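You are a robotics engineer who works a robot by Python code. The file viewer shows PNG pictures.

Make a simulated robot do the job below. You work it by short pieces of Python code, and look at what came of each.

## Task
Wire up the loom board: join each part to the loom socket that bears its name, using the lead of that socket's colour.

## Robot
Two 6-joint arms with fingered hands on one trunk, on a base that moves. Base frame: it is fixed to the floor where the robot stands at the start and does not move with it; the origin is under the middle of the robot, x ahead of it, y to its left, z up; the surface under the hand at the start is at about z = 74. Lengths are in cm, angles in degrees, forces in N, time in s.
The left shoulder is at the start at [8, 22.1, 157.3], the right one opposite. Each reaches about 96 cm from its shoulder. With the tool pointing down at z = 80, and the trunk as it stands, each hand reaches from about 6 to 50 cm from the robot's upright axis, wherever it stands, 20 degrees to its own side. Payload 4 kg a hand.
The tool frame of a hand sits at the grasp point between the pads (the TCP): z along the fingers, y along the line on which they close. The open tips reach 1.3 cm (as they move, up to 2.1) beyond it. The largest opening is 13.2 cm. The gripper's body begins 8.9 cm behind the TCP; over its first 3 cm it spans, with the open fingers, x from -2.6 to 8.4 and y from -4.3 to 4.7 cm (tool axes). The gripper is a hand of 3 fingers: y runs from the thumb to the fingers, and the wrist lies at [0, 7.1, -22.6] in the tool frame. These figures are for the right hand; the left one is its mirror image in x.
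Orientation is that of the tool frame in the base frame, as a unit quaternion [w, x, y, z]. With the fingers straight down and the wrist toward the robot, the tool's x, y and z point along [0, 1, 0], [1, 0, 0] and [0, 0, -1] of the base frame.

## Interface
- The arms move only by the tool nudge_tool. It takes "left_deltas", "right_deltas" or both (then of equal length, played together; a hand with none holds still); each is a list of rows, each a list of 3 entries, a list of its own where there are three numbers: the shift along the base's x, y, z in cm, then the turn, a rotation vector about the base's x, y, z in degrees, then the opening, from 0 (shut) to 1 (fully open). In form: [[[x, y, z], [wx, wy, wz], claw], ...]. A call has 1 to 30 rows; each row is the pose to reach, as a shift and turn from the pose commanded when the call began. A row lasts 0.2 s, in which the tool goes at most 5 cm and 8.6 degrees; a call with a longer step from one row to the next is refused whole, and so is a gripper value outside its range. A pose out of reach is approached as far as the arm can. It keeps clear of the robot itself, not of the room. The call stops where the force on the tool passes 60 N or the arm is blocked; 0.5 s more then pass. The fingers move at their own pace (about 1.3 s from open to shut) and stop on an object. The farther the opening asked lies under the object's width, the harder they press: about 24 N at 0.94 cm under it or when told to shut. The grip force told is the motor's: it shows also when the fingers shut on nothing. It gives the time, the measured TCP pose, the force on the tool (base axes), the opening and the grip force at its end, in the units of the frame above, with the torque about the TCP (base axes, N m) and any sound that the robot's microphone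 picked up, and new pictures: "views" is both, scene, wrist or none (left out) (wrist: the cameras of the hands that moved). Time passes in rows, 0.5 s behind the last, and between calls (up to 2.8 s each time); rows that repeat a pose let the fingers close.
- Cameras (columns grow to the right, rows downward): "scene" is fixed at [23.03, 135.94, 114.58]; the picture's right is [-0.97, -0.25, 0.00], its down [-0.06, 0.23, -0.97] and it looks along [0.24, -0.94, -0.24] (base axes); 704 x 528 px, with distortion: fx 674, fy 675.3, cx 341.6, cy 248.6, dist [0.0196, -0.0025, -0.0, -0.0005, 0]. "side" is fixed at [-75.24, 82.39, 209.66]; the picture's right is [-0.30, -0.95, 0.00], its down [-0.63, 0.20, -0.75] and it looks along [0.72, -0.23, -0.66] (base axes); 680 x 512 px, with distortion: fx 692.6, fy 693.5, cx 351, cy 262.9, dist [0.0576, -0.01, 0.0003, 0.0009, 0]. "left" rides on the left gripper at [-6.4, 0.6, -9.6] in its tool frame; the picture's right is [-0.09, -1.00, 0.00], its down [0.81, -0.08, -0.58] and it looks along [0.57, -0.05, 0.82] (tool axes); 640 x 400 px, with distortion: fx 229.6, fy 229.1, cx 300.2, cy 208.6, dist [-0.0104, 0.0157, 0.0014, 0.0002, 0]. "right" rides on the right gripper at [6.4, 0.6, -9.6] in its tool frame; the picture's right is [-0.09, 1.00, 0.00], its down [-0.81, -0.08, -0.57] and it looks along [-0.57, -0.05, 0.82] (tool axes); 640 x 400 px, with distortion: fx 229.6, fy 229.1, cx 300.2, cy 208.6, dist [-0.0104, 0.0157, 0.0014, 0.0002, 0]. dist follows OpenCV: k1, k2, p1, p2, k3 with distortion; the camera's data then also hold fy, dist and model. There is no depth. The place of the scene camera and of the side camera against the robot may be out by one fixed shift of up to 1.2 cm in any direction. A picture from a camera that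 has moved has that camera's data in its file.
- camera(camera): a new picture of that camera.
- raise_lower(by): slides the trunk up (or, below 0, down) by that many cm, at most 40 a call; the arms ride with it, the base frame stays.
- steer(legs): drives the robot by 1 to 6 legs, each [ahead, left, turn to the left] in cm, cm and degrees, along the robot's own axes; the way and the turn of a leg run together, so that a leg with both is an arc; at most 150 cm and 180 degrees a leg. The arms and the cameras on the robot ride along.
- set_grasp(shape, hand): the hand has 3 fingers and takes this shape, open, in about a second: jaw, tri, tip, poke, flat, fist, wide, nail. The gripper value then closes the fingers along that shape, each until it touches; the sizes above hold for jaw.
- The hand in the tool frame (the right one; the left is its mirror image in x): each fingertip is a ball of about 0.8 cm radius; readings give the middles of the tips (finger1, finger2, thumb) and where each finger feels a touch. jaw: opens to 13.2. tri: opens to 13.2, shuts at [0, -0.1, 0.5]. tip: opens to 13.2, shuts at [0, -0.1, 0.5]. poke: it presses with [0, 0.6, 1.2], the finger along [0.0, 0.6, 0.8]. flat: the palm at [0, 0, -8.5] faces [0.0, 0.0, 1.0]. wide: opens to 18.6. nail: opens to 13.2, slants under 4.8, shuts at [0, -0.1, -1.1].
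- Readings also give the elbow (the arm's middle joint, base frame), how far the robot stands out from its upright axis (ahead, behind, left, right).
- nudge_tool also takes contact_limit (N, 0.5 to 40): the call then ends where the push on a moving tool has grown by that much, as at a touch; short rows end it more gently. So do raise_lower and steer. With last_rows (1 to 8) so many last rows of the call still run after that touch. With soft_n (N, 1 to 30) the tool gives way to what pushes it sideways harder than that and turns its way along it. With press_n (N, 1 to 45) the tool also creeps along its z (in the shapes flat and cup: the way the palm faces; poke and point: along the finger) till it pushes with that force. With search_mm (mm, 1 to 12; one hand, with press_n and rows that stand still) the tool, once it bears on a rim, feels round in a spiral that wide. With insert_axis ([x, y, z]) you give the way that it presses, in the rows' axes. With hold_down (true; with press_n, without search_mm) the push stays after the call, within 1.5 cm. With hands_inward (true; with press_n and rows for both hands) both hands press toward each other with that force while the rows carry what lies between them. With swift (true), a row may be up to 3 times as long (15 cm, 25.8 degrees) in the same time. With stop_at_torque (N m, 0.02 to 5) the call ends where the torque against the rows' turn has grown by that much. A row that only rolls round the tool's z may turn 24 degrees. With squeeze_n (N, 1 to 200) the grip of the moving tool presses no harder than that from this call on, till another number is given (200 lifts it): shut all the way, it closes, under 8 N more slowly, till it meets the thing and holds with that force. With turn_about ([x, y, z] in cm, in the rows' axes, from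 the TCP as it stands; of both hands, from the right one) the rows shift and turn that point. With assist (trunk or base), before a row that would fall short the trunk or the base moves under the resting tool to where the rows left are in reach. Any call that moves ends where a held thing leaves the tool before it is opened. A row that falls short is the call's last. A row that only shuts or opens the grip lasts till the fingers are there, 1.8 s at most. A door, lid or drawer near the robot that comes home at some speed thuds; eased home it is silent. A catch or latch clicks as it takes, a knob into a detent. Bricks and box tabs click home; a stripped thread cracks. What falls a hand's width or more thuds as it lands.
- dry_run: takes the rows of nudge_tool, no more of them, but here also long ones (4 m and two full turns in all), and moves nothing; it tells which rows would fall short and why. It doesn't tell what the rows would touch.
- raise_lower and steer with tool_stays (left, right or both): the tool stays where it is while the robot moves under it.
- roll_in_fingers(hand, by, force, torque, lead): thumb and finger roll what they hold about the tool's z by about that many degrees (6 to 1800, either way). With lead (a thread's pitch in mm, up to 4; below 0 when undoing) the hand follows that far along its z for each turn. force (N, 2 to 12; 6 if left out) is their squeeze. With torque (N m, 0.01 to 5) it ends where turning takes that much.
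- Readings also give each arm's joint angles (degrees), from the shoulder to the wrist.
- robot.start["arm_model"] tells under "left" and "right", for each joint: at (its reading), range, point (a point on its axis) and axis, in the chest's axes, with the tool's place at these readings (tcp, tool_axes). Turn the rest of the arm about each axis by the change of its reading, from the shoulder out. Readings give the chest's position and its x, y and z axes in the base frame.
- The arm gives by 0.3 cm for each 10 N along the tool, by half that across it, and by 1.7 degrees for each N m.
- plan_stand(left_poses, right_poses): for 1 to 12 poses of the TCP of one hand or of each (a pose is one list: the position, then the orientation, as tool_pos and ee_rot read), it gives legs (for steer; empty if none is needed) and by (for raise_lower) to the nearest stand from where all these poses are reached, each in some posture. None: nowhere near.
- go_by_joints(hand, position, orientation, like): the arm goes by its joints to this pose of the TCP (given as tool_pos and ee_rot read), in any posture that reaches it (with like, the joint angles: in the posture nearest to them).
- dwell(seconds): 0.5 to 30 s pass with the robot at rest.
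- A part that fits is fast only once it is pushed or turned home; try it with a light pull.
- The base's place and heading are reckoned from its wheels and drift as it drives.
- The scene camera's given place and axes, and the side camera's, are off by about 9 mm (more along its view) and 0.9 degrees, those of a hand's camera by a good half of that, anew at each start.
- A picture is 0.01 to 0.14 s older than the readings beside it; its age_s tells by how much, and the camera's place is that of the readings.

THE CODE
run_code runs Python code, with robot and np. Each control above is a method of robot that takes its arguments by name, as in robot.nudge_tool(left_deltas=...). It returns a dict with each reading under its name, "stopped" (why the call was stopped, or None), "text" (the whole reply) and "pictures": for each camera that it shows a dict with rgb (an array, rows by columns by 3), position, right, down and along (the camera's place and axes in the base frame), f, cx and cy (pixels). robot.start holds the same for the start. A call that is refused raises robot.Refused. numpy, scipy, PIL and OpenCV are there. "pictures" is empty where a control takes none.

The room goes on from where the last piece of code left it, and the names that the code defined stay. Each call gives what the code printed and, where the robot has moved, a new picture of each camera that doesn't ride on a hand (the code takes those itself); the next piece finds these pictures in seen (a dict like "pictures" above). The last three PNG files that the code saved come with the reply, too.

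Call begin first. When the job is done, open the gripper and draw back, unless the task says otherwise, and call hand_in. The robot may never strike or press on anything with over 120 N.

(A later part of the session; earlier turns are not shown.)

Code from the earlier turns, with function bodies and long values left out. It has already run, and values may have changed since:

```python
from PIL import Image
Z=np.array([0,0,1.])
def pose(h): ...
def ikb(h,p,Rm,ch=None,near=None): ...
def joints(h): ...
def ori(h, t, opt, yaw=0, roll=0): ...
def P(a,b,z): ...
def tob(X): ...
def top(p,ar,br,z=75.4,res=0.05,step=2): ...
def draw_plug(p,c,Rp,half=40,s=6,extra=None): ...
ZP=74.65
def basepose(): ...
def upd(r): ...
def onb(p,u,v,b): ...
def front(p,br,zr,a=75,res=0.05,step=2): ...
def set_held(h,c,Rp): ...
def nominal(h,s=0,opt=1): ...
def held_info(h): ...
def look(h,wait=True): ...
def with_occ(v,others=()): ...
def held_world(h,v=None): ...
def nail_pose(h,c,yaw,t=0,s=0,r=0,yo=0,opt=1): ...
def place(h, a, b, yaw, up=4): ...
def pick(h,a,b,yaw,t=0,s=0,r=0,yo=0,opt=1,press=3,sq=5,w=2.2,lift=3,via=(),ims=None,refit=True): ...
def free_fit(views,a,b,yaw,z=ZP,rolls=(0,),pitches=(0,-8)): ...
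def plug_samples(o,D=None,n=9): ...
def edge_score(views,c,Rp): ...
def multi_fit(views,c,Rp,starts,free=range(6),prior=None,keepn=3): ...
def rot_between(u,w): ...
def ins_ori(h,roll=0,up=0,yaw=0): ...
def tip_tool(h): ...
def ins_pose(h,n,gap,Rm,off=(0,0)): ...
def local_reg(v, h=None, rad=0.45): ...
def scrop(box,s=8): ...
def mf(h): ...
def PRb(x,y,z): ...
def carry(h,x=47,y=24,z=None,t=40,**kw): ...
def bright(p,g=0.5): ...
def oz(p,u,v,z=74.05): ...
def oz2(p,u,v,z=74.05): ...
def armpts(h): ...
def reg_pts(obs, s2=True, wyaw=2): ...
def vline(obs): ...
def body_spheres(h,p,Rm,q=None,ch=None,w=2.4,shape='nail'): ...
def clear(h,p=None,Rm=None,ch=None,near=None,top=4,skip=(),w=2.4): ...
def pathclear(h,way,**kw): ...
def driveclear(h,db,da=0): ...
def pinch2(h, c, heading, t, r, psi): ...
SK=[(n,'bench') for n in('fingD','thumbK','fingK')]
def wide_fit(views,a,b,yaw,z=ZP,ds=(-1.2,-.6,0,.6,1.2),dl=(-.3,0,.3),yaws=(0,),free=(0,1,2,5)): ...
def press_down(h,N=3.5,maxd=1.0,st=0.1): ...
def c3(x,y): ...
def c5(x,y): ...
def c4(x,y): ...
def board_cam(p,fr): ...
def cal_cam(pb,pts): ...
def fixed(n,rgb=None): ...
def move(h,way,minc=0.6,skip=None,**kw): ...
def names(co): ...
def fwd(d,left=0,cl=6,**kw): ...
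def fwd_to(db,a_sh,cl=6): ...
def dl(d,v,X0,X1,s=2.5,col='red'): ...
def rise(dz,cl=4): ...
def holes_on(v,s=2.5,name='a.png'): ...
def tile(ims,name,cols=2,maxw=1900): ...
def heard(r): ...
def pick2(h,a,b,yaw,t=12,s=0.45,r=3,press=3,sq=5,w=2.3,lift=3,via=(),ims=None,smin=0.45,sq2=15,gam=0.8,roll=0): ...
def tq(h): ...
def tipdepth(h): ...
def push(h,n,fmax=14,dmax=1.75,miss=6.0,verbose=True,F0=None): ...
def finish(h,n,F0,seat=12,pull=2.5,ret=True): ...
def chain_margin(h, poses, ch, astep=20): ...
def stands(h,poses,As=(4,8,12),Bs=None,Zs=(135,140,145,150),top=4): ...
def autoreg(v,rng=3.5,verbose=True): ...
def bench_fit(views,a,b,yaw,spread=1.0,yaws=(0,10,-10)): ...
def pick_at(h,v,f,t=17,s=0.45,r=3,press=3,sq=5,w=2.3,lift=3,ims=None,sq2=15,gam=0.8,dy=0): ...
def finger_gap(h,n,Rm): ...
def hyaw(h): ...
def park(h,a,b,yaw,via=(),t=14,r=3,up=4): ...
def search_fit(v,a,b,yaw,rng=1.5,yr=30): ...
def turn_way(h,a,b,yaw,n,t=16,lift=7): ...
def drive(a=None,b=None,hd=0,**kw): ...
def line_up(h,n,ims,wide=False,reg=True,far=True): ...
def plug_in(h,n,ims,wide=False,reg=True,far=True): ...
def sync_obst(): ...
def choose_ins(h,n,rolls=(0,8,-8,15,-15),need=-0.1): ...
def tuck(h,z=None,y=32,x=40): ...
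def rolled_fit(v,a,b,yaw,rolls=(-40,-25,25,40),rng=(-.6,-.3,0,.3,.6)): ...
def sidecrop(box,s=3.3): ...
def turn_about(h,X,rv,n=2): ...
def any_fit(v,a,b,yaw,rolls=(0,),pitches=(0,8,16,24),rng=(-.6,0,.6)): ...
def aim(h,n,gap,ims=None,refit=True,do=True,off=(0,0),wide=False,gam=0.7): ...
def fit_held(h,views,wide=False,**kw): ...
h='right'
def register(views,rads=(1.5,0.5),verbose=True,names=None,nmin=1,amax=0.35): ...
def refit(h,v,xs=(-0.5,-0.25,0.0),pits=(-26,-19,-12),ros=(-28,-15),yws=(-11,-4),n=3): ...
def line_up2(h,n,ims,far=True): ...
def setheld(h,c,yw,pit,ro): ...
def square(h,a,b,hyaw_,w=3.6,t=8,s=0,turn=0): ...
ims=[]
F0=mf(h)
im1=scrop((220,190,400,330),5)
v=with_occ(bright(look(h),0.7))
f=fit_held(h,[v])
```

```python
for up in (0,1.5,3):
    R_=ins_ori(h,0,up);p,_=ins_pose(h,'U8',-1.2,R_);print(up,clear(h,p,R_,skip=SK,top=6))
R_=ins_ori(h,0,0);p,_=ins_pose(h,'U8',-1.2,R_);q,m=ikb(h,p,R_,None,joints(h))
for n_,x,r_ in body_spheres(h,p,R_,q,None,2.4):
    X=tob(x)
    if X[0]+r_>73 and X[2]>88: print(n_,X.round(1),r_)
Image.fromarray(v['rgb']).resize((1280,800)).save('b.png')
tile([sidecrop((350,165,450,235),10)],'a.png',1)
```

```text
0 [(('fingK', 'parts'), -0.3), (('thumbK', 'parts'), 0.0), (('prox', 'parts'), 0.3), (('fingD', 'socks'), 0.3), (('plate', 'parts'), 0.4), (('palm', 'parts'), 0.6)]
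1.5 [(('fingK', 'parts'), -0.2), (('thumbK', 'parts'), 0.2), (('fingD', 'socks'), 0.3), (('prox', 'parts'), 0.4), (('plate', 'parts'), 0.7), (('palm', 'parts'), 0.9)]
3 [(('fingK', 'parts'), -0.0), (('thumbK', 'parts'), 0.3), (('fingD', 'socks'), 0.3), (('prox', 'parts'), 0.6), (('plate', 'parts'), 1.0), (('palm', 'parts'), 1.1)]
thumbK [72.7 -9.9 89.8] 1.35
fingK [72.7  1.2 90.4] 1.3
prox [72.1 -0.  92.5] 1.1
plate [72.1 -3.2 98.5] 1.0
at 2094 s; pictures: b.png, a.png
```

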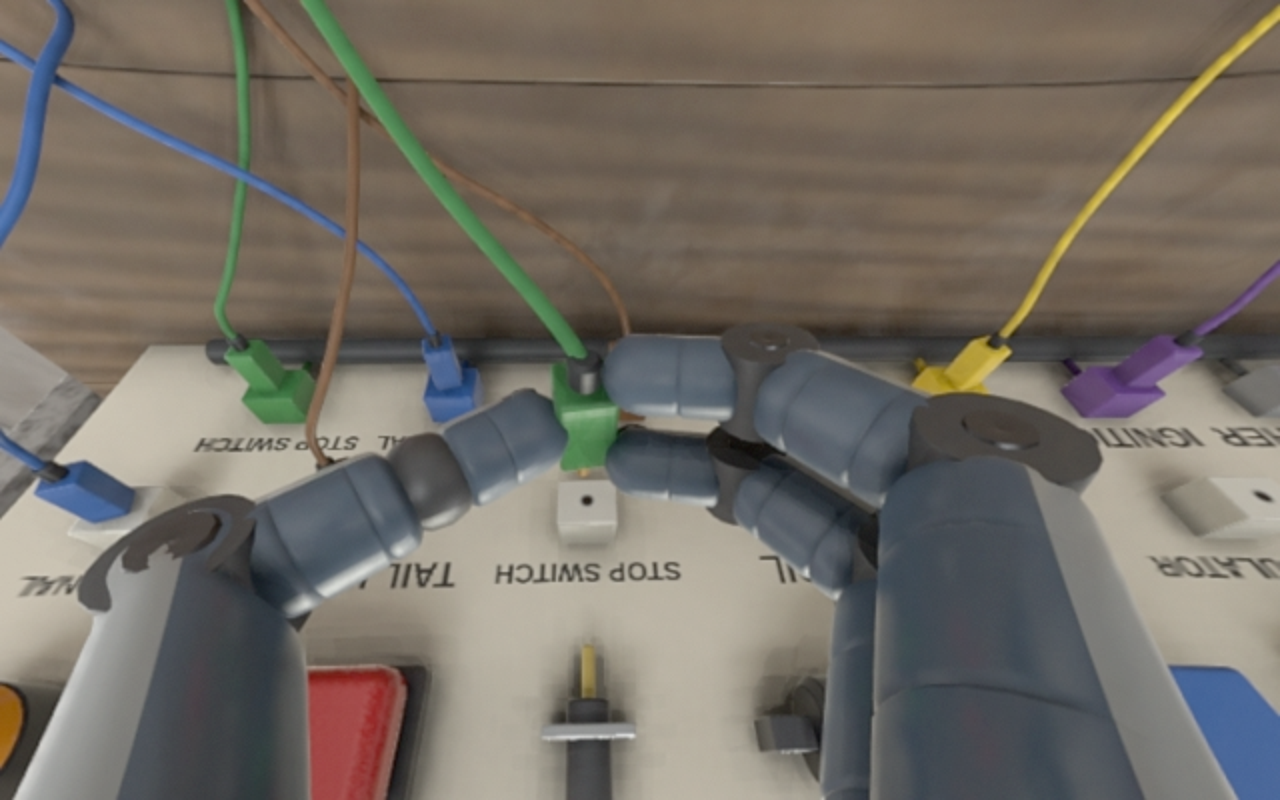

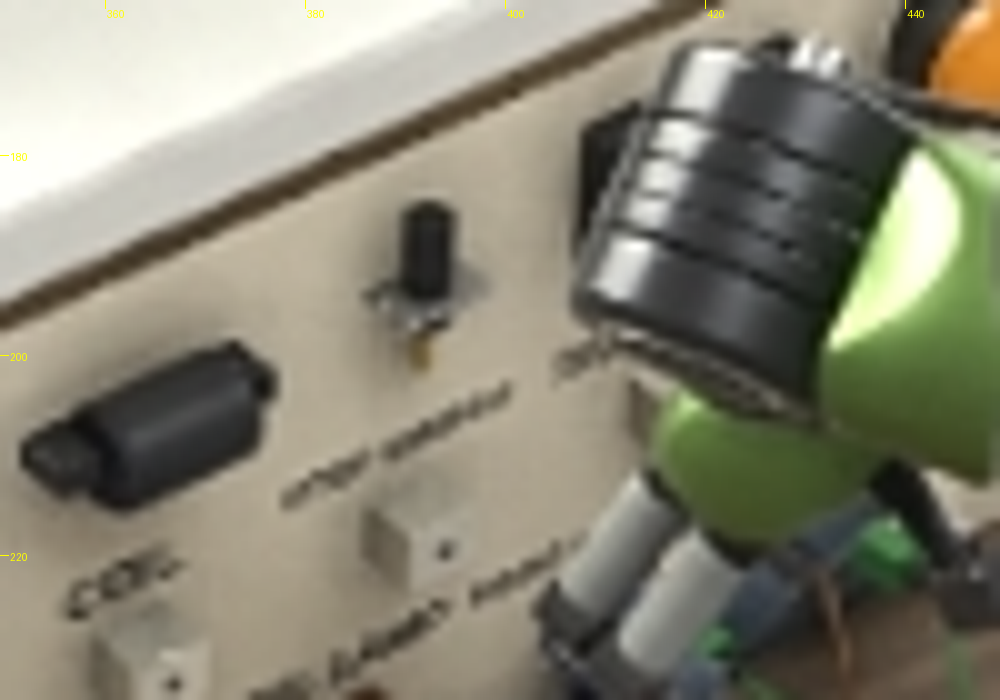

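```python
dflt=choose_ins.__defaults__;choose_ins.__defaults__=((0,),-0.45)
ims=[]
try:
    res,F0=plug_in(h,'U8',ims,reg=False)
finally:
    choose_ins.__defaults__=dflt;tile(ims,'a.png',3)
```

```text
held c_tool [-0.27  0.09 -0.39] yaw -6.0 pin-up -18.7 roll -8.3 tip_tool [-2.63 -0.16  0.41] s 0.674
  ins: clear -0.3 up 0.0 roll 0 margin 30 finger -0.11
  held c_tool [-0.27  0.   -0.3 ] yaw -13.9 pin-up -21.2 roll -22.7 tip_tool [-2.53 -0.56  0.6 ] s 0.583
  holes ['U6', 'U8'] shift [ 0.08  0.03 -0.11] res 0.2
  hole-tip [3.01 0.31 0.19] plug ypr [ -7.22  -3.11 -18.19]
  ins: clear -0.1 up 0.0 roll 0 margin 36 finger 0.17
  held c_tool [-0.31 -0.   -0.24] yaw -13.8 pin-up -20.9 roll -23.2 tip_tool [-2.58 -0.56  0.65] s 0.581
  holes ['U8'] shift [ 0.   -0.02  0.  ] res 0.0
  hole-tip [ 2.53 -0.1  -0.06] plug ypr [ -0.18   0.46 -18.19]
  held c_tool [-0.26 -0.   -0.29] yaw -13.2 pin-up -21.9 roll -21.6 tip_tool [-2.52 -0.53  0.64] s 0.543
  holes ['U8'] shift [-0.03 -0.   -0.08] res 0.1
  hole-tip [1.9  0.07 0.01] plug ypr [  0.48  -0.48 -16.74]
   d 1.36 F [-8.3  0.8  0.4] T [ 0.   -0.06  0.  ] heard: snap
  U8 home
  seat d 1.51 F [-12.4   1.8   0.5]; pull d 1.38 F [ 2.7  1.  -0.6]
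at 2128 s; pictures: scene, side, a.png
```

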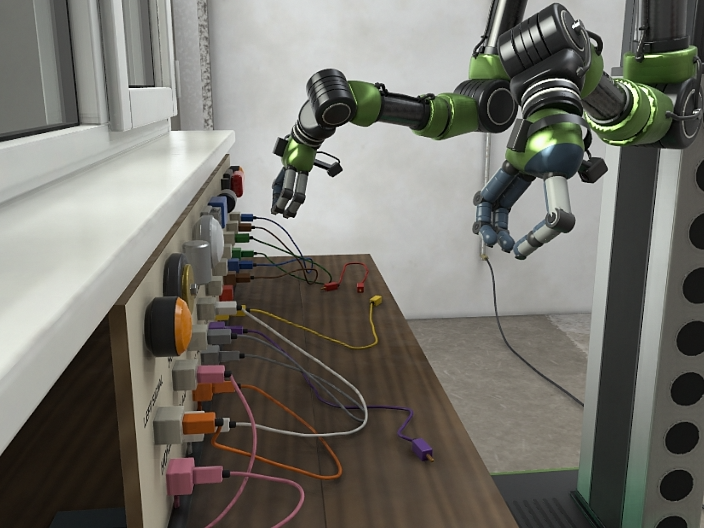

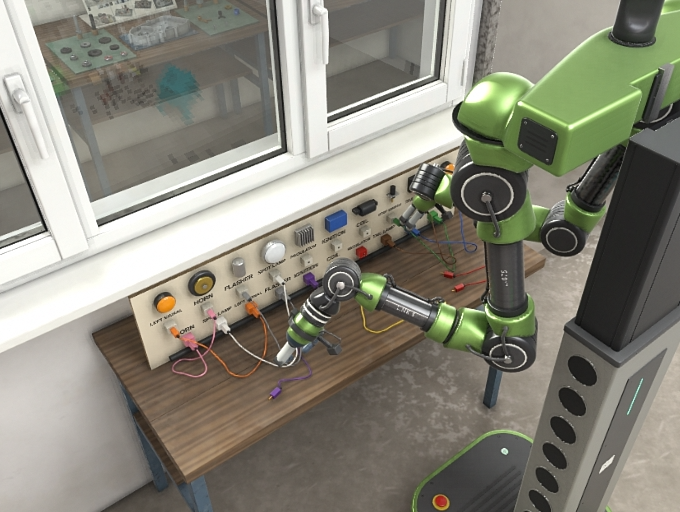

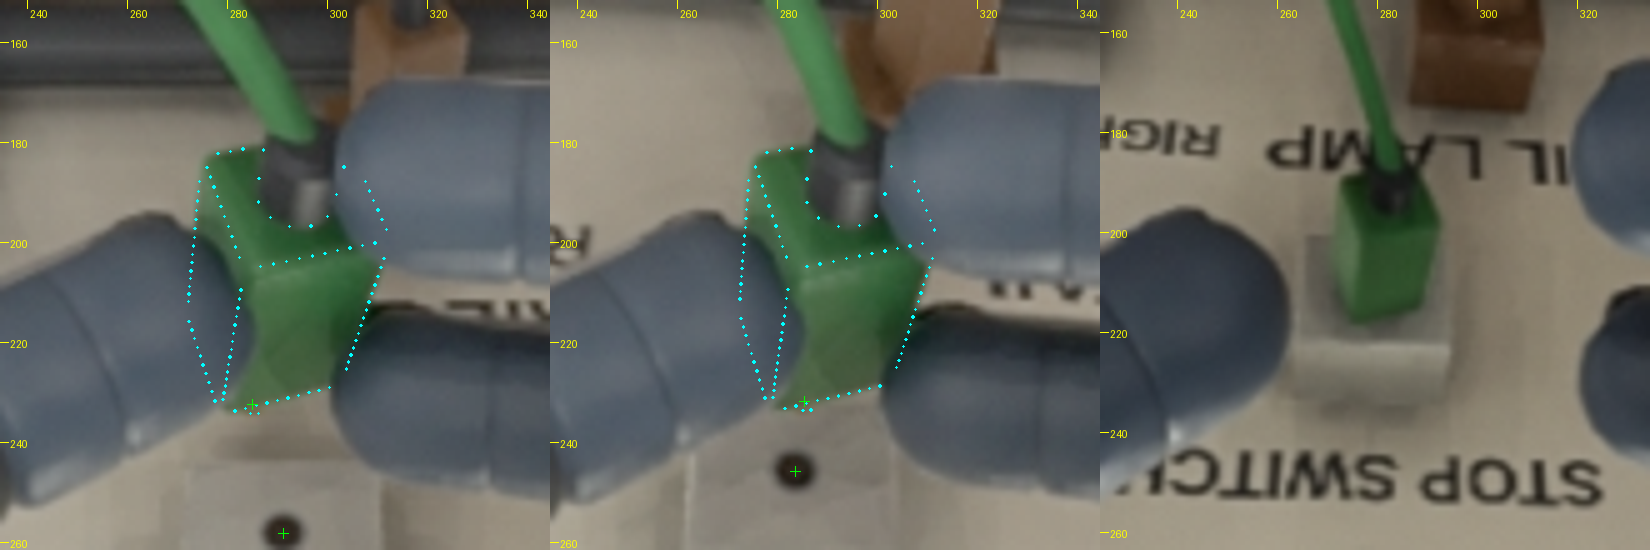

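```python
sync_obst()
move(h,[(P(60,-5,93),ori(h,22,1,5)),(P(49,-10,93),ori(h,18,1,15))],step=3,quiet=True)
v=with_occ(bright(look(h),0.7))
tile([top(v,(44,72),(-32,12),74.6,0.035,2)],'a.png',1)
print('R2',stands(h,turn_way(h,51.4,-8.3,86,'L7',t=18),As=(10,),Bs=(-15,-10,-5,0,5,10,15,20),Zs=(146,),top=6))
print('R1',stands(h,turn_way(h,57.2,-9.4,30,'U5',t=18),As=(10,),Bs=(15,20,25,30,35,40),Zs=(146,),top=6))
print('R1-L7',stands(h,turn_way(h,57.2,-9.4,30,'L7',t=18),As=(10,),Bs=(0,5,10,15,20,25,30),Zs=(146,),top=6))
```

```text
R2 []
R1 [(18.1, 10, 40.0, 146), (14.3, 10, 35.0, 146), (11.3, 10, 30.0, 146), (9.2, 10, 25.0, 146), (8.3, 10, 20.0, 146)]
R1-L7 [(34.7, 10, 30.0, 146), (29.9, 10, 25.0, 146), (25.7, 10, 20.0, 146), (22.3, 10, 15.0, 146), (7.7, 10, 10.0, 146)]
at 2131 s; pictures: scene, side, a.png
```

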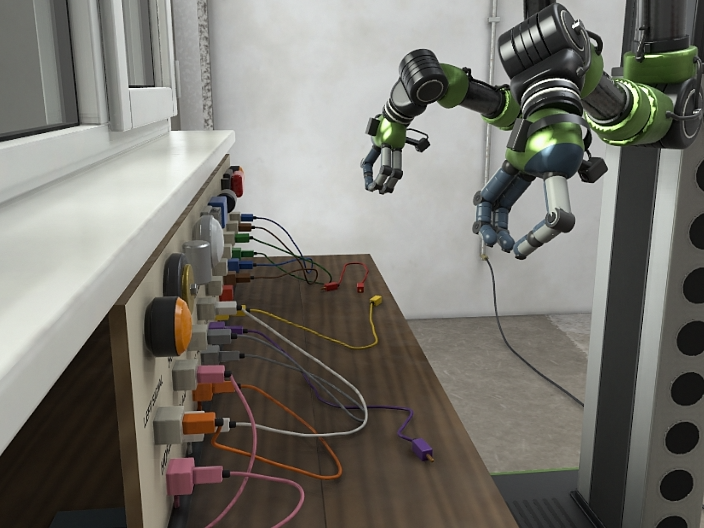

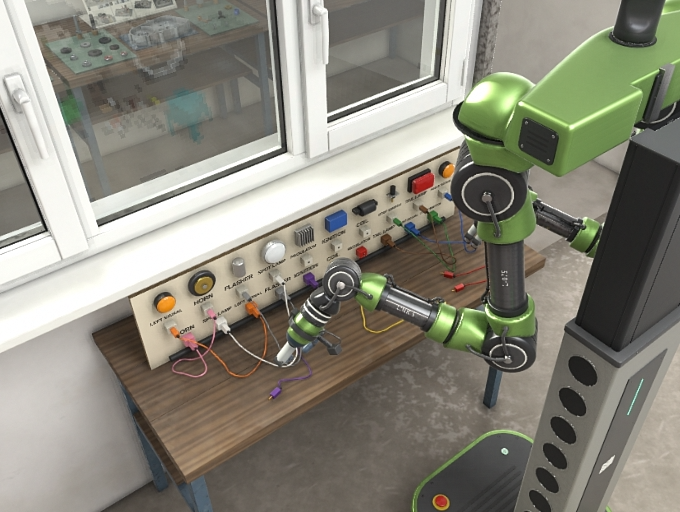

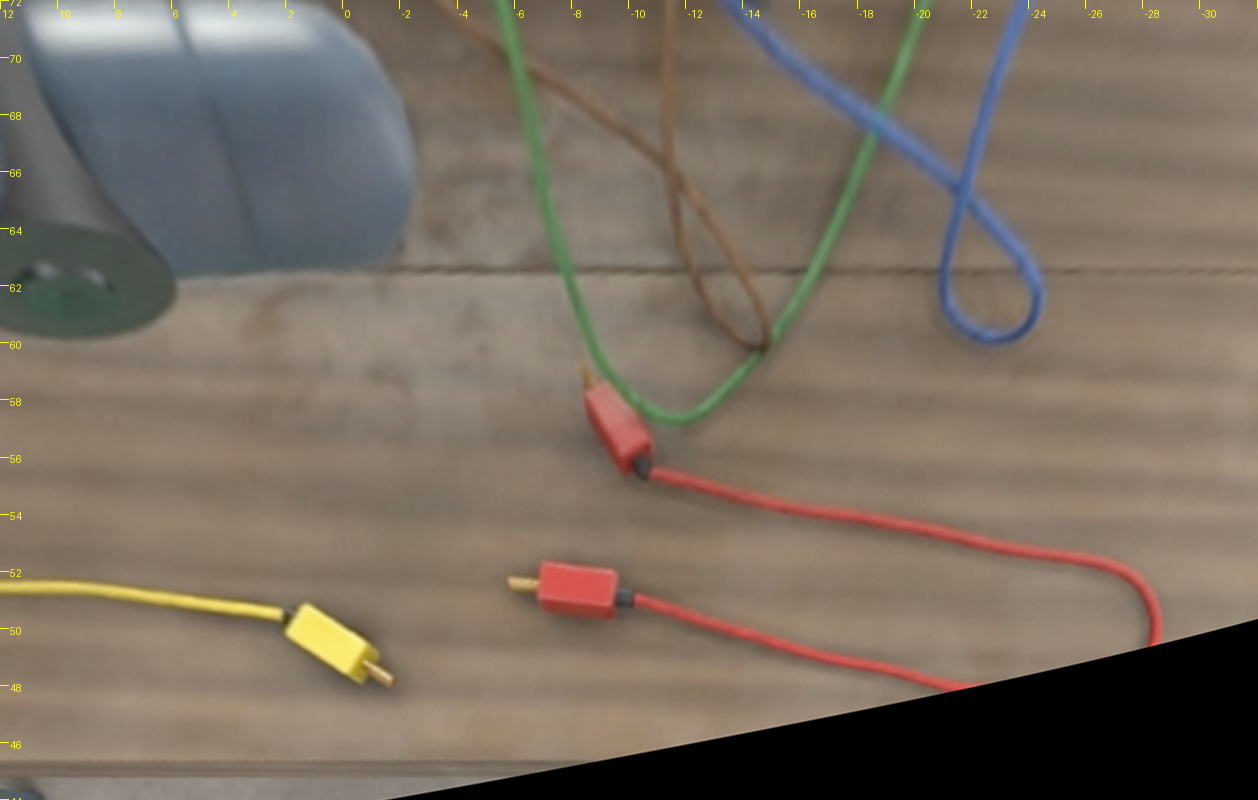

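```python
def pickway(h,a,b,yaw,t=18):
    gp,gR=nail_pose(h,P(a,b,ZP),yaw,t,0.6,0);return [(gp,gR),(gp+3*Z,gR)]
W=pickway(h,51.4,-8.3,85)+[(P(54,-11,86),ori(h,22,1,65)),(P(57,-13,96),ori(h,30,1,35)),(P(58,-13,102),ori(h,36,1,20))]
print('R2 pick',stands(h,W,As=(4,10),Bs=(-25,-20,-15,-10,-5,0,5,10),Zs=(146,),top=10))
for yw in (-122,-110,-100): print('Y left',yw,stands('left',pickway('left',49.5,0.4,yw),As=(4,10),Bs=(-10,-5,0,5,10,15,20,25),Zs=(146,),top=5))
for yw in (-100,-80,-60): print('Y left->U7',yw,stands('left',turn_way('left',57,3,yw,'U7',t=18),As=(10,),Bs=(-20,-15,-10,-5,0,5,10,15),Zs=(146,),top=5))
print('Y back',stands(h,pickway(h,49.5,0.4,58,8)+pickway(h,57,3,105,8),As=(10,),Bs=(-15,-10,-5,0,5,10),Zs=(146,),top=6))
```

```text
R2 pick [(28.0, 4, -5.0, 146), (24.1, 4, -10.0, 146), (21.8, 10, -5.0, 146), (20.8, 4, -15.0, 146), (19.7, 10, -10.0, 146), (18.4, 10, 0.0, 146), (18.3, 4, -20.0, 146), (16.6, 4, -25.0, 146), (15.8, 10, -15.0, 146), (14.9, 4, 0.0, 146)]
Y left -122 [(30.9, 4, -10.0, 146), (30.5, 10, -10.0, 146), (23.3, 4, -5.0, 146), (21.1, 10, -5.0, 146), (16.0, 10, 25.0, 146)]
Y left -110 [(34.6, 10, 20.0, 146), (34.4, 10, 25.0, 146), (26.2, 10, 15.0, 146), (25.5, 4, 20.0, 146), (17.4, 4, -10.0, 146)]
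Y left -100 [(46.6, 10, 20.0, 146), (46.1, 10, 15.0, 146), (37.7, 4, 15.0, 146), (37.2, 10, 10.0, 146), (35.2, 4, 20.0, 146)]
Y left->U7 -100 [(8.9, 10, 5.0, 146), (8.6, 10, 10.0, 146)]
Y left->U7 -80 [(16.0, 10, -5.0, 146), (12.6, 10, 0.0, 146), (10.5, 10, -10.0, 146), (10.1, 10, 5.0, 146), (8.6, 10, 10.0, 146)]
Y left->U7 -60 [(24.7, 10, -15.0, 146), (23.3, 10, -20.0, 146), (20.1, 10, -10.0, 146), (16.0, 10, -5.0, 146), (12.6, 10, 0.0, 146)]
Y back [(31.9, 10, -10.0, 146), (29.4, 10, -15.0, 146), (23.5, 10, -5.0, 146), (14.3, 10, 0.0, 146), (3.8, 10, 5.0, 146)]
at 2131 s; pictures: none, as the robot has not moved
```

```python
drive(10,-3,0,tool_stays='right');print(basepose(),tob(pose(h)[0]))
ims=[]
try: f=pick2(h,51.4,-8.3,85,t=18,s=0.6,r=0,ims=ims,smin=0.55,via=[(P(51,-10,87),ori(h,18,1,55))])
finally: tile(ims,'a.png',3)
```

```text
base [10.1 -2.9  0.9] None
(np.float64(10.12465652043067), np.float64(-3.087587076409808), np.float64(0.9410372037262853)) [ 48.99 -10.14  93.18]
  bench fit [51.28 -8.31 74.65] 82.4 s 0.818
  z plan 74.20 74.39 74.22 74.22 w 0.89
  expect c_tool [-0.28  0.03 -0.47] yaw -0.3 pin-up -18.2 roll -0.1 tip_tool [-2.65  0.02  0.31]
   tips [[1.24, 1.24, -1.15], [-1.2, 1.1, -1.05], [-0.01, -1.12, -1.36]] touch [[0.96, 0.79, -0.86], [-0.75, 0.62, -0.43], [-0.16, -0.62, -0.96]] w 0.72 gf 10.2
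  held c_tool [-0.3  -0.05 -0.33] yaw -12.4 pin-up -20.3 roll -23.8 tip_tool [-2.59 -0.56  0.54] s 0.602
at 2144 s; pictures: scene, side, a.png
```

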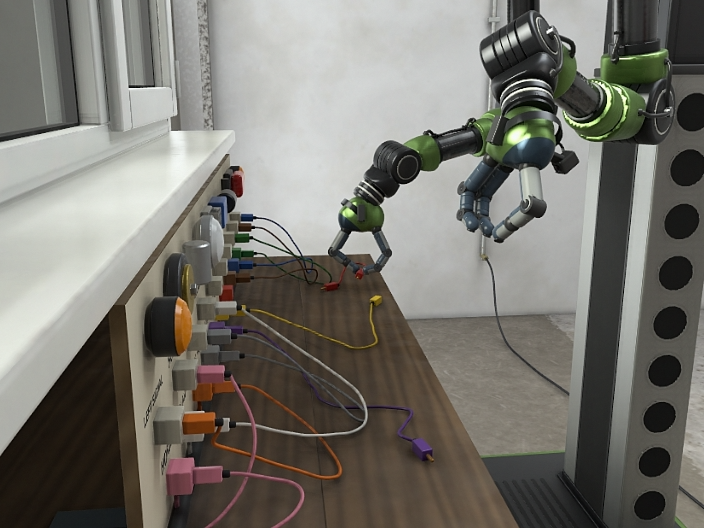

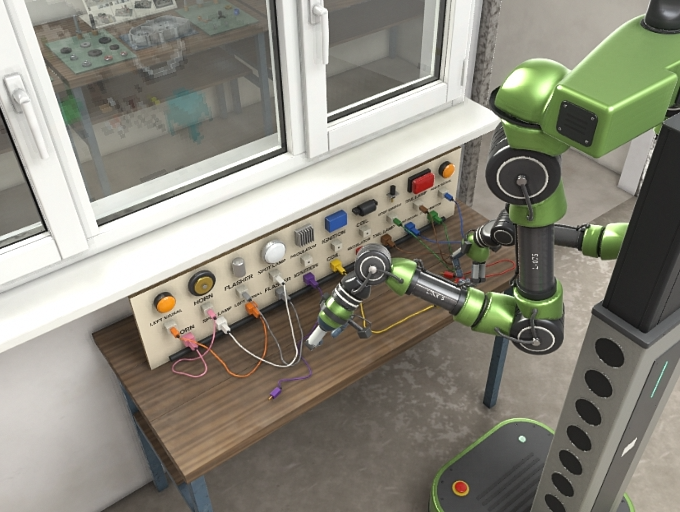

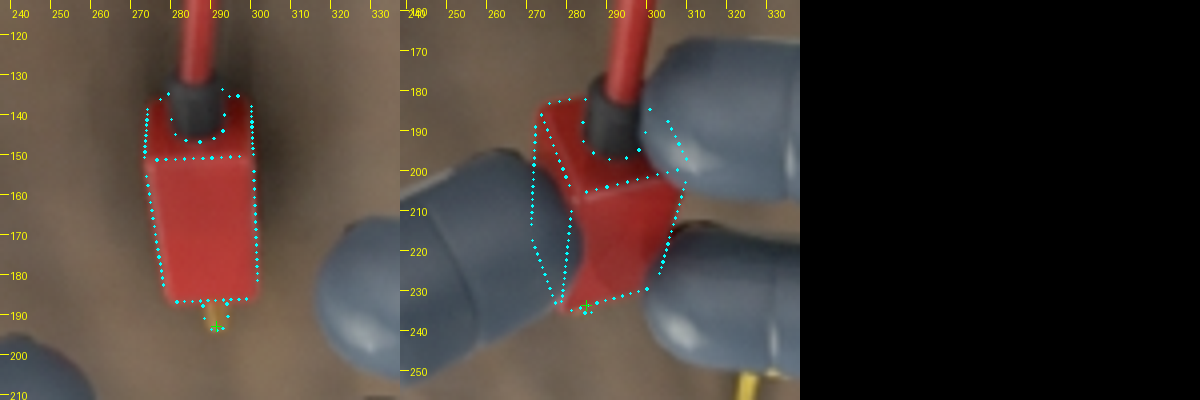

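```python
move(h,[(P(54,-10,86),ori(h,22,1,65)),(P(56,-11,96),ori(h,30,1,35)),(P(57,-11,102),ori(h,38,1,20))],step=1.6,astep=5,quiet=True)
im1=scrop((260,150,420,340),4)
upd(robot.raise_lower(by=6))
im2=scrop((260,150,420,340),4)
upd(robot.raise_lower(by=6,tool_stays='right'))
move(h,[(P(58,-10,114),ori(h,46,1,18)),(P(58.5,-9,122.5),ori(h,52,1,15))],step=0.7,astep=4,quiet=True)
upd(robot.dwell(seconds=2));print(mf(h),tob(pose(h)[0]))
tile([im1,im2,scrop((260,150,420,340),4)],'a.png',3)
```

```text
[-0.09 -0.13 -0.24] [ 58.6   -9.03 122.41]
at 2158 s; pictures: scene, side, a.png
```

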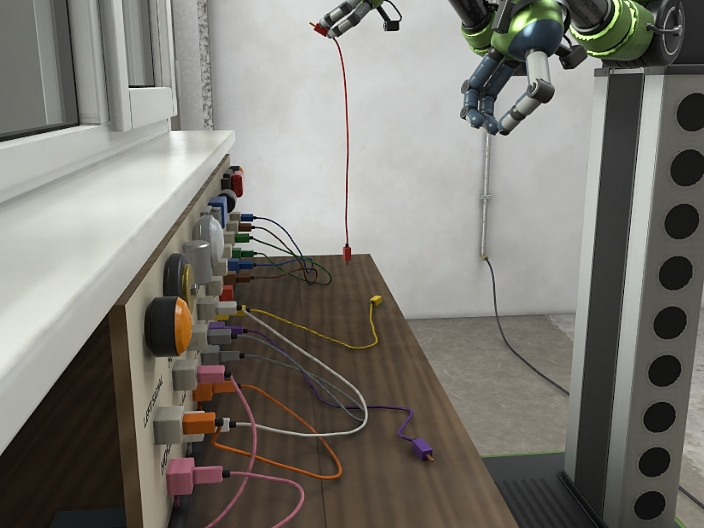

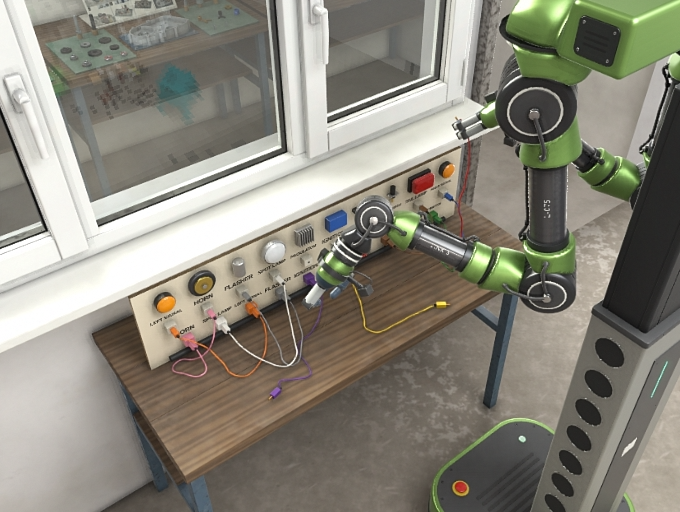

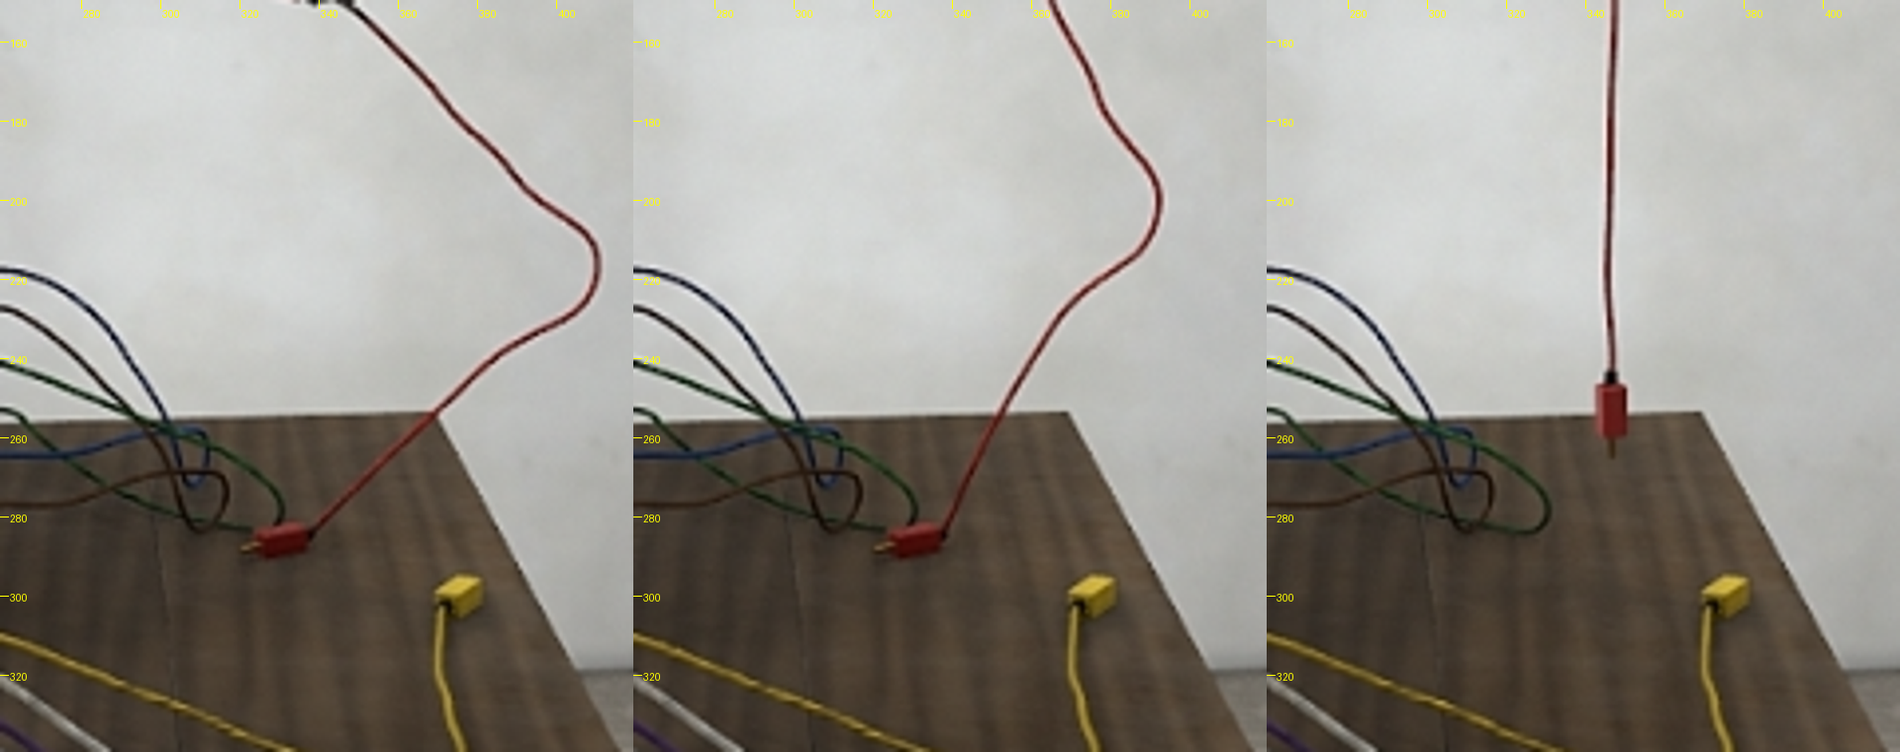

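```python
move(h,[(P(58.5,-3,124),ori(h,52,1,12))],step=0.7,astep=4,quiet=True)
drive(10,32,0,tool_stays='right');print(basepose(),tob(pose(h)[0]))
move(h,[(P(59,10,124),ori(h,52,1,10)),(P(60,27,124),ori(h,52,1,15)),(P(66.5,27,123),ori(h,52,1,15))],step=0.9,astep=4,quiet=True)
upd(robot.dwell(seconds=4))
tile([scrop((220,260,420,420),5)],'a.png',1)
```

```text
base [ 9.4 30.5  0.6] None
(np.float64(9.41868500850075), np.float64(31.358967445178703), np.float64(0.6410372037262846)) [ 58.12  -3.33 124.07]
at 2182 s; pictures: scene, side, a.png
```

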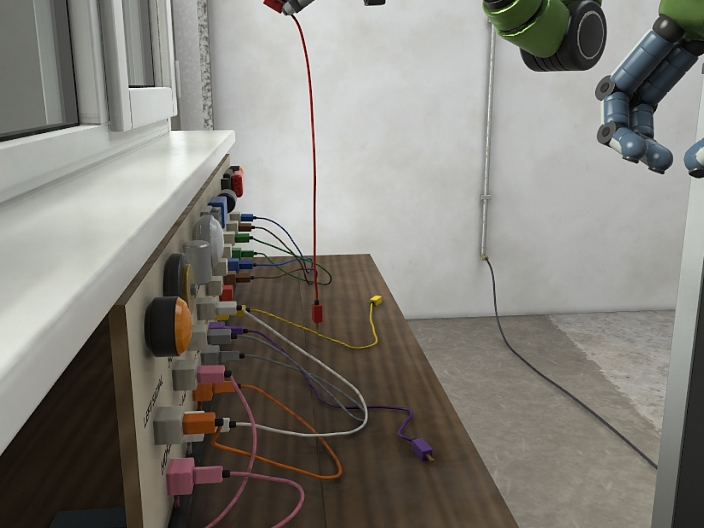

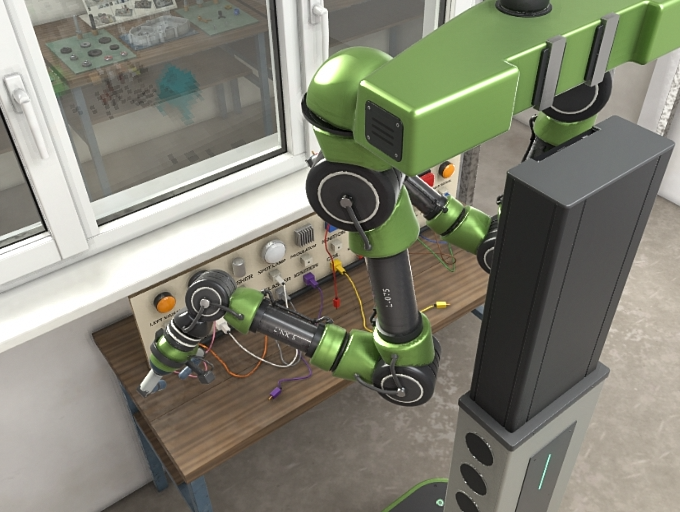

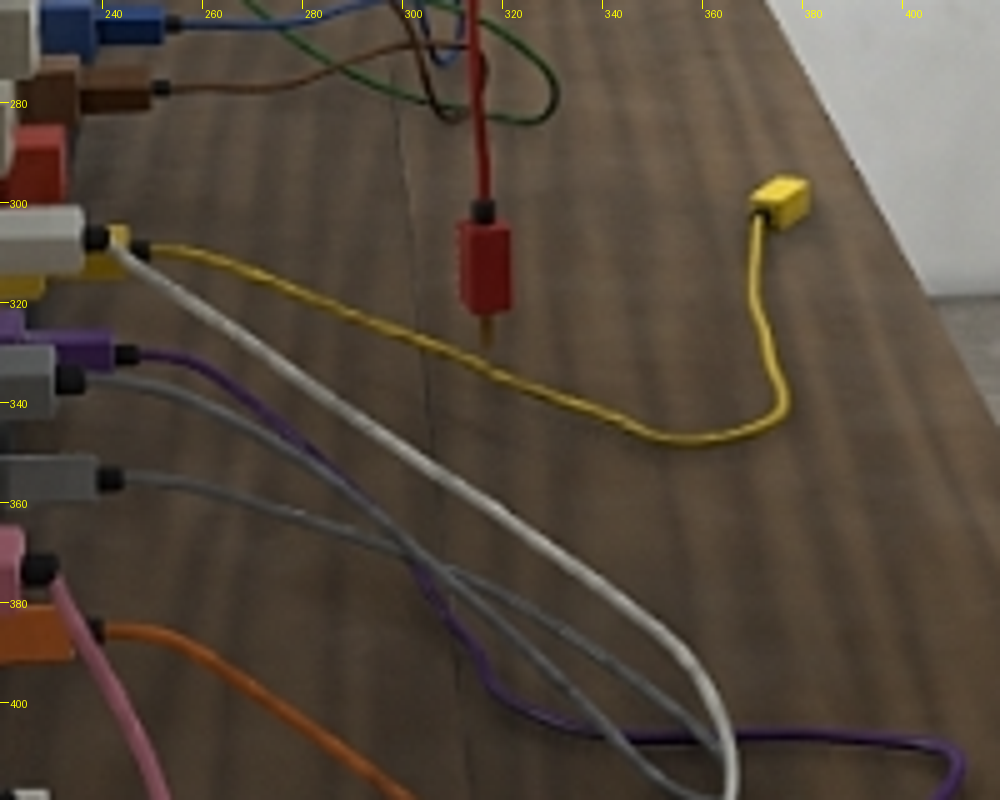

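```python
move(h,[(P(69,27.5,121),None)],step=0.5,quiet=True);upd(robot.dwell(seconds=3))
move(h,[(P(69,27.5,118.4),None),(P(68.5,27.4,117.6),None),(P(67,27,117.3),None),(P(65,26.5,116.7),None),(P(63,26,115.2),None),(P(62,25.6,113.3),None)],step=0.5,quiet=True)
upd(robot.dwell(seconds=1))
im1=scrop((230,280,400,400),5)
move(h,[(P(59,22,109),ori(h,42,1,10))],step=1,quiet=True)
upd(robot.raise_lower(by=-6));upd(robot.raise_lower(by=-6))
tile([im1,scrop((230,280,400,400),5)],'a.png',2)
```

```text
at 2199 s; pictures: scene, side, a.png
```

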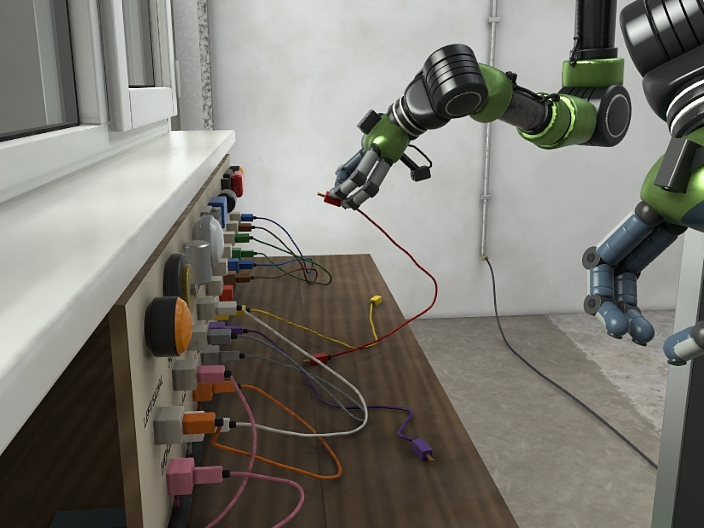

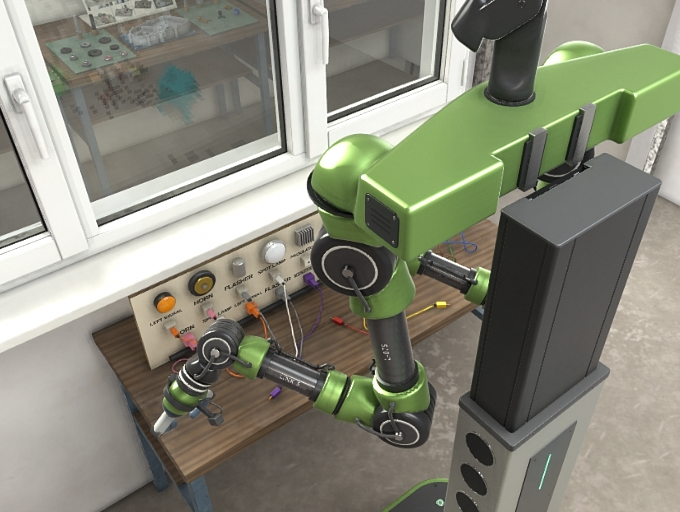

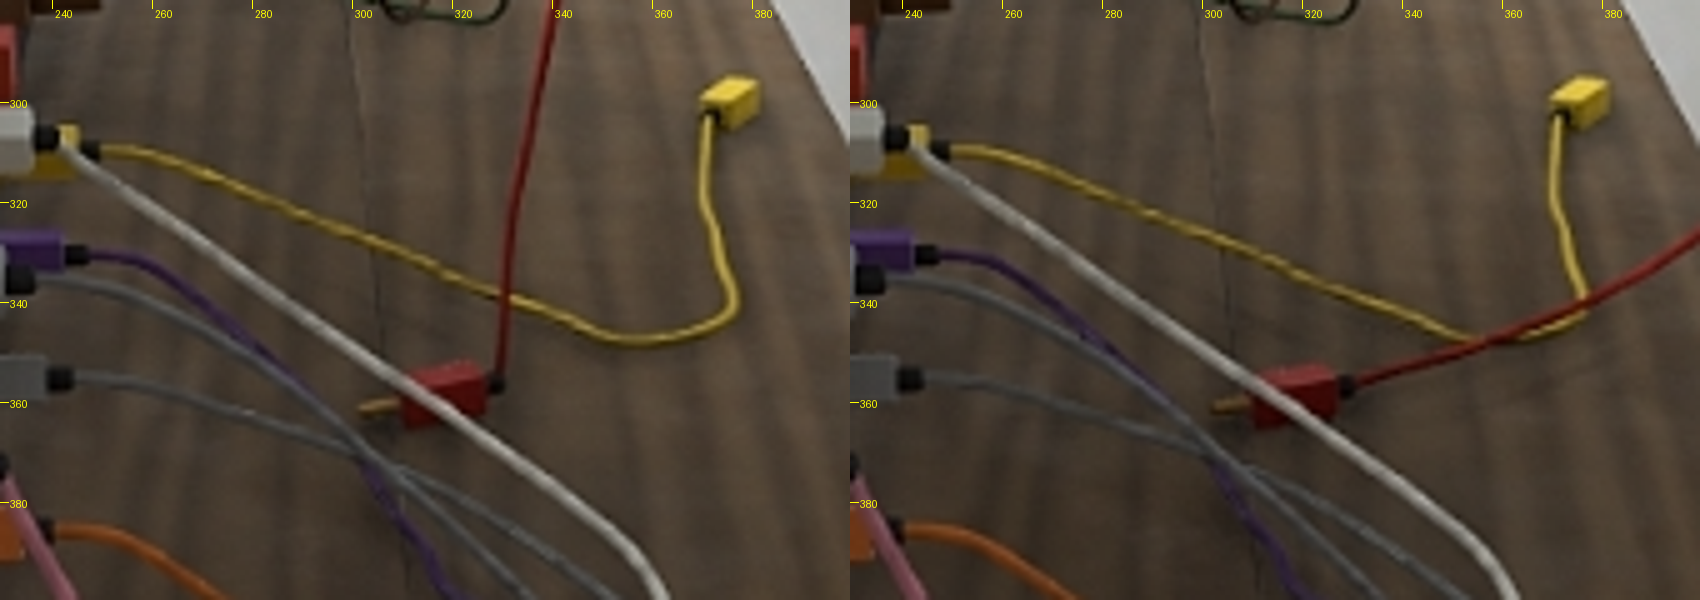

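```python
move(h,[(P(61,12,91),ori(h,30,1,8)),(P(64,9,85),ins_ori(h,0,0))],step=1.6,astep=5,quiet=True)
vs=[with_occ(bright(look(h),0.8))]
move(h,[(P(65,7.2,81.5),ins_ori(h,0,0))],step=1.6,astep=5,quiet=True)
v=with_occ(bright(look(h),0.8));vs.append(v)
register(vs,(1.2,0.4))
out=refit(h,v,n=3)
tile([draw_plug(v,o[3]['c'],o[3]['R'],40,6) for o in out],'b.png',3)
tile([holes_on(v)],'a.png',1)
```

```text
register: ['U7', 'L7', 'U7'] med px 0.11 inl 2 dyaw 0.02 shift [-0.04 -0.23 -0.12] ORGz -0.06
0.545 c_tool [-0.29 -0.01 -0.33] yaw -10.8 pin-up -22.4 roll -28.5 tip_tool [-2.56 -0.45  0.62]
0.532 c_tool [-0.39 -0.03 -0.22] yaw -10.6 pin-up -19.6 roll -29.7 tip_tool [-2.7  -0.47  0.62]
0.495 c_tool [-0.06  0.03 -0.41] yaw -5.0 pin-up -15.2 roll -21.7 tip_tool [-2.46 -0.18  0.25]
at 2205 s; pictures: scene, side, b.png, a.png
```

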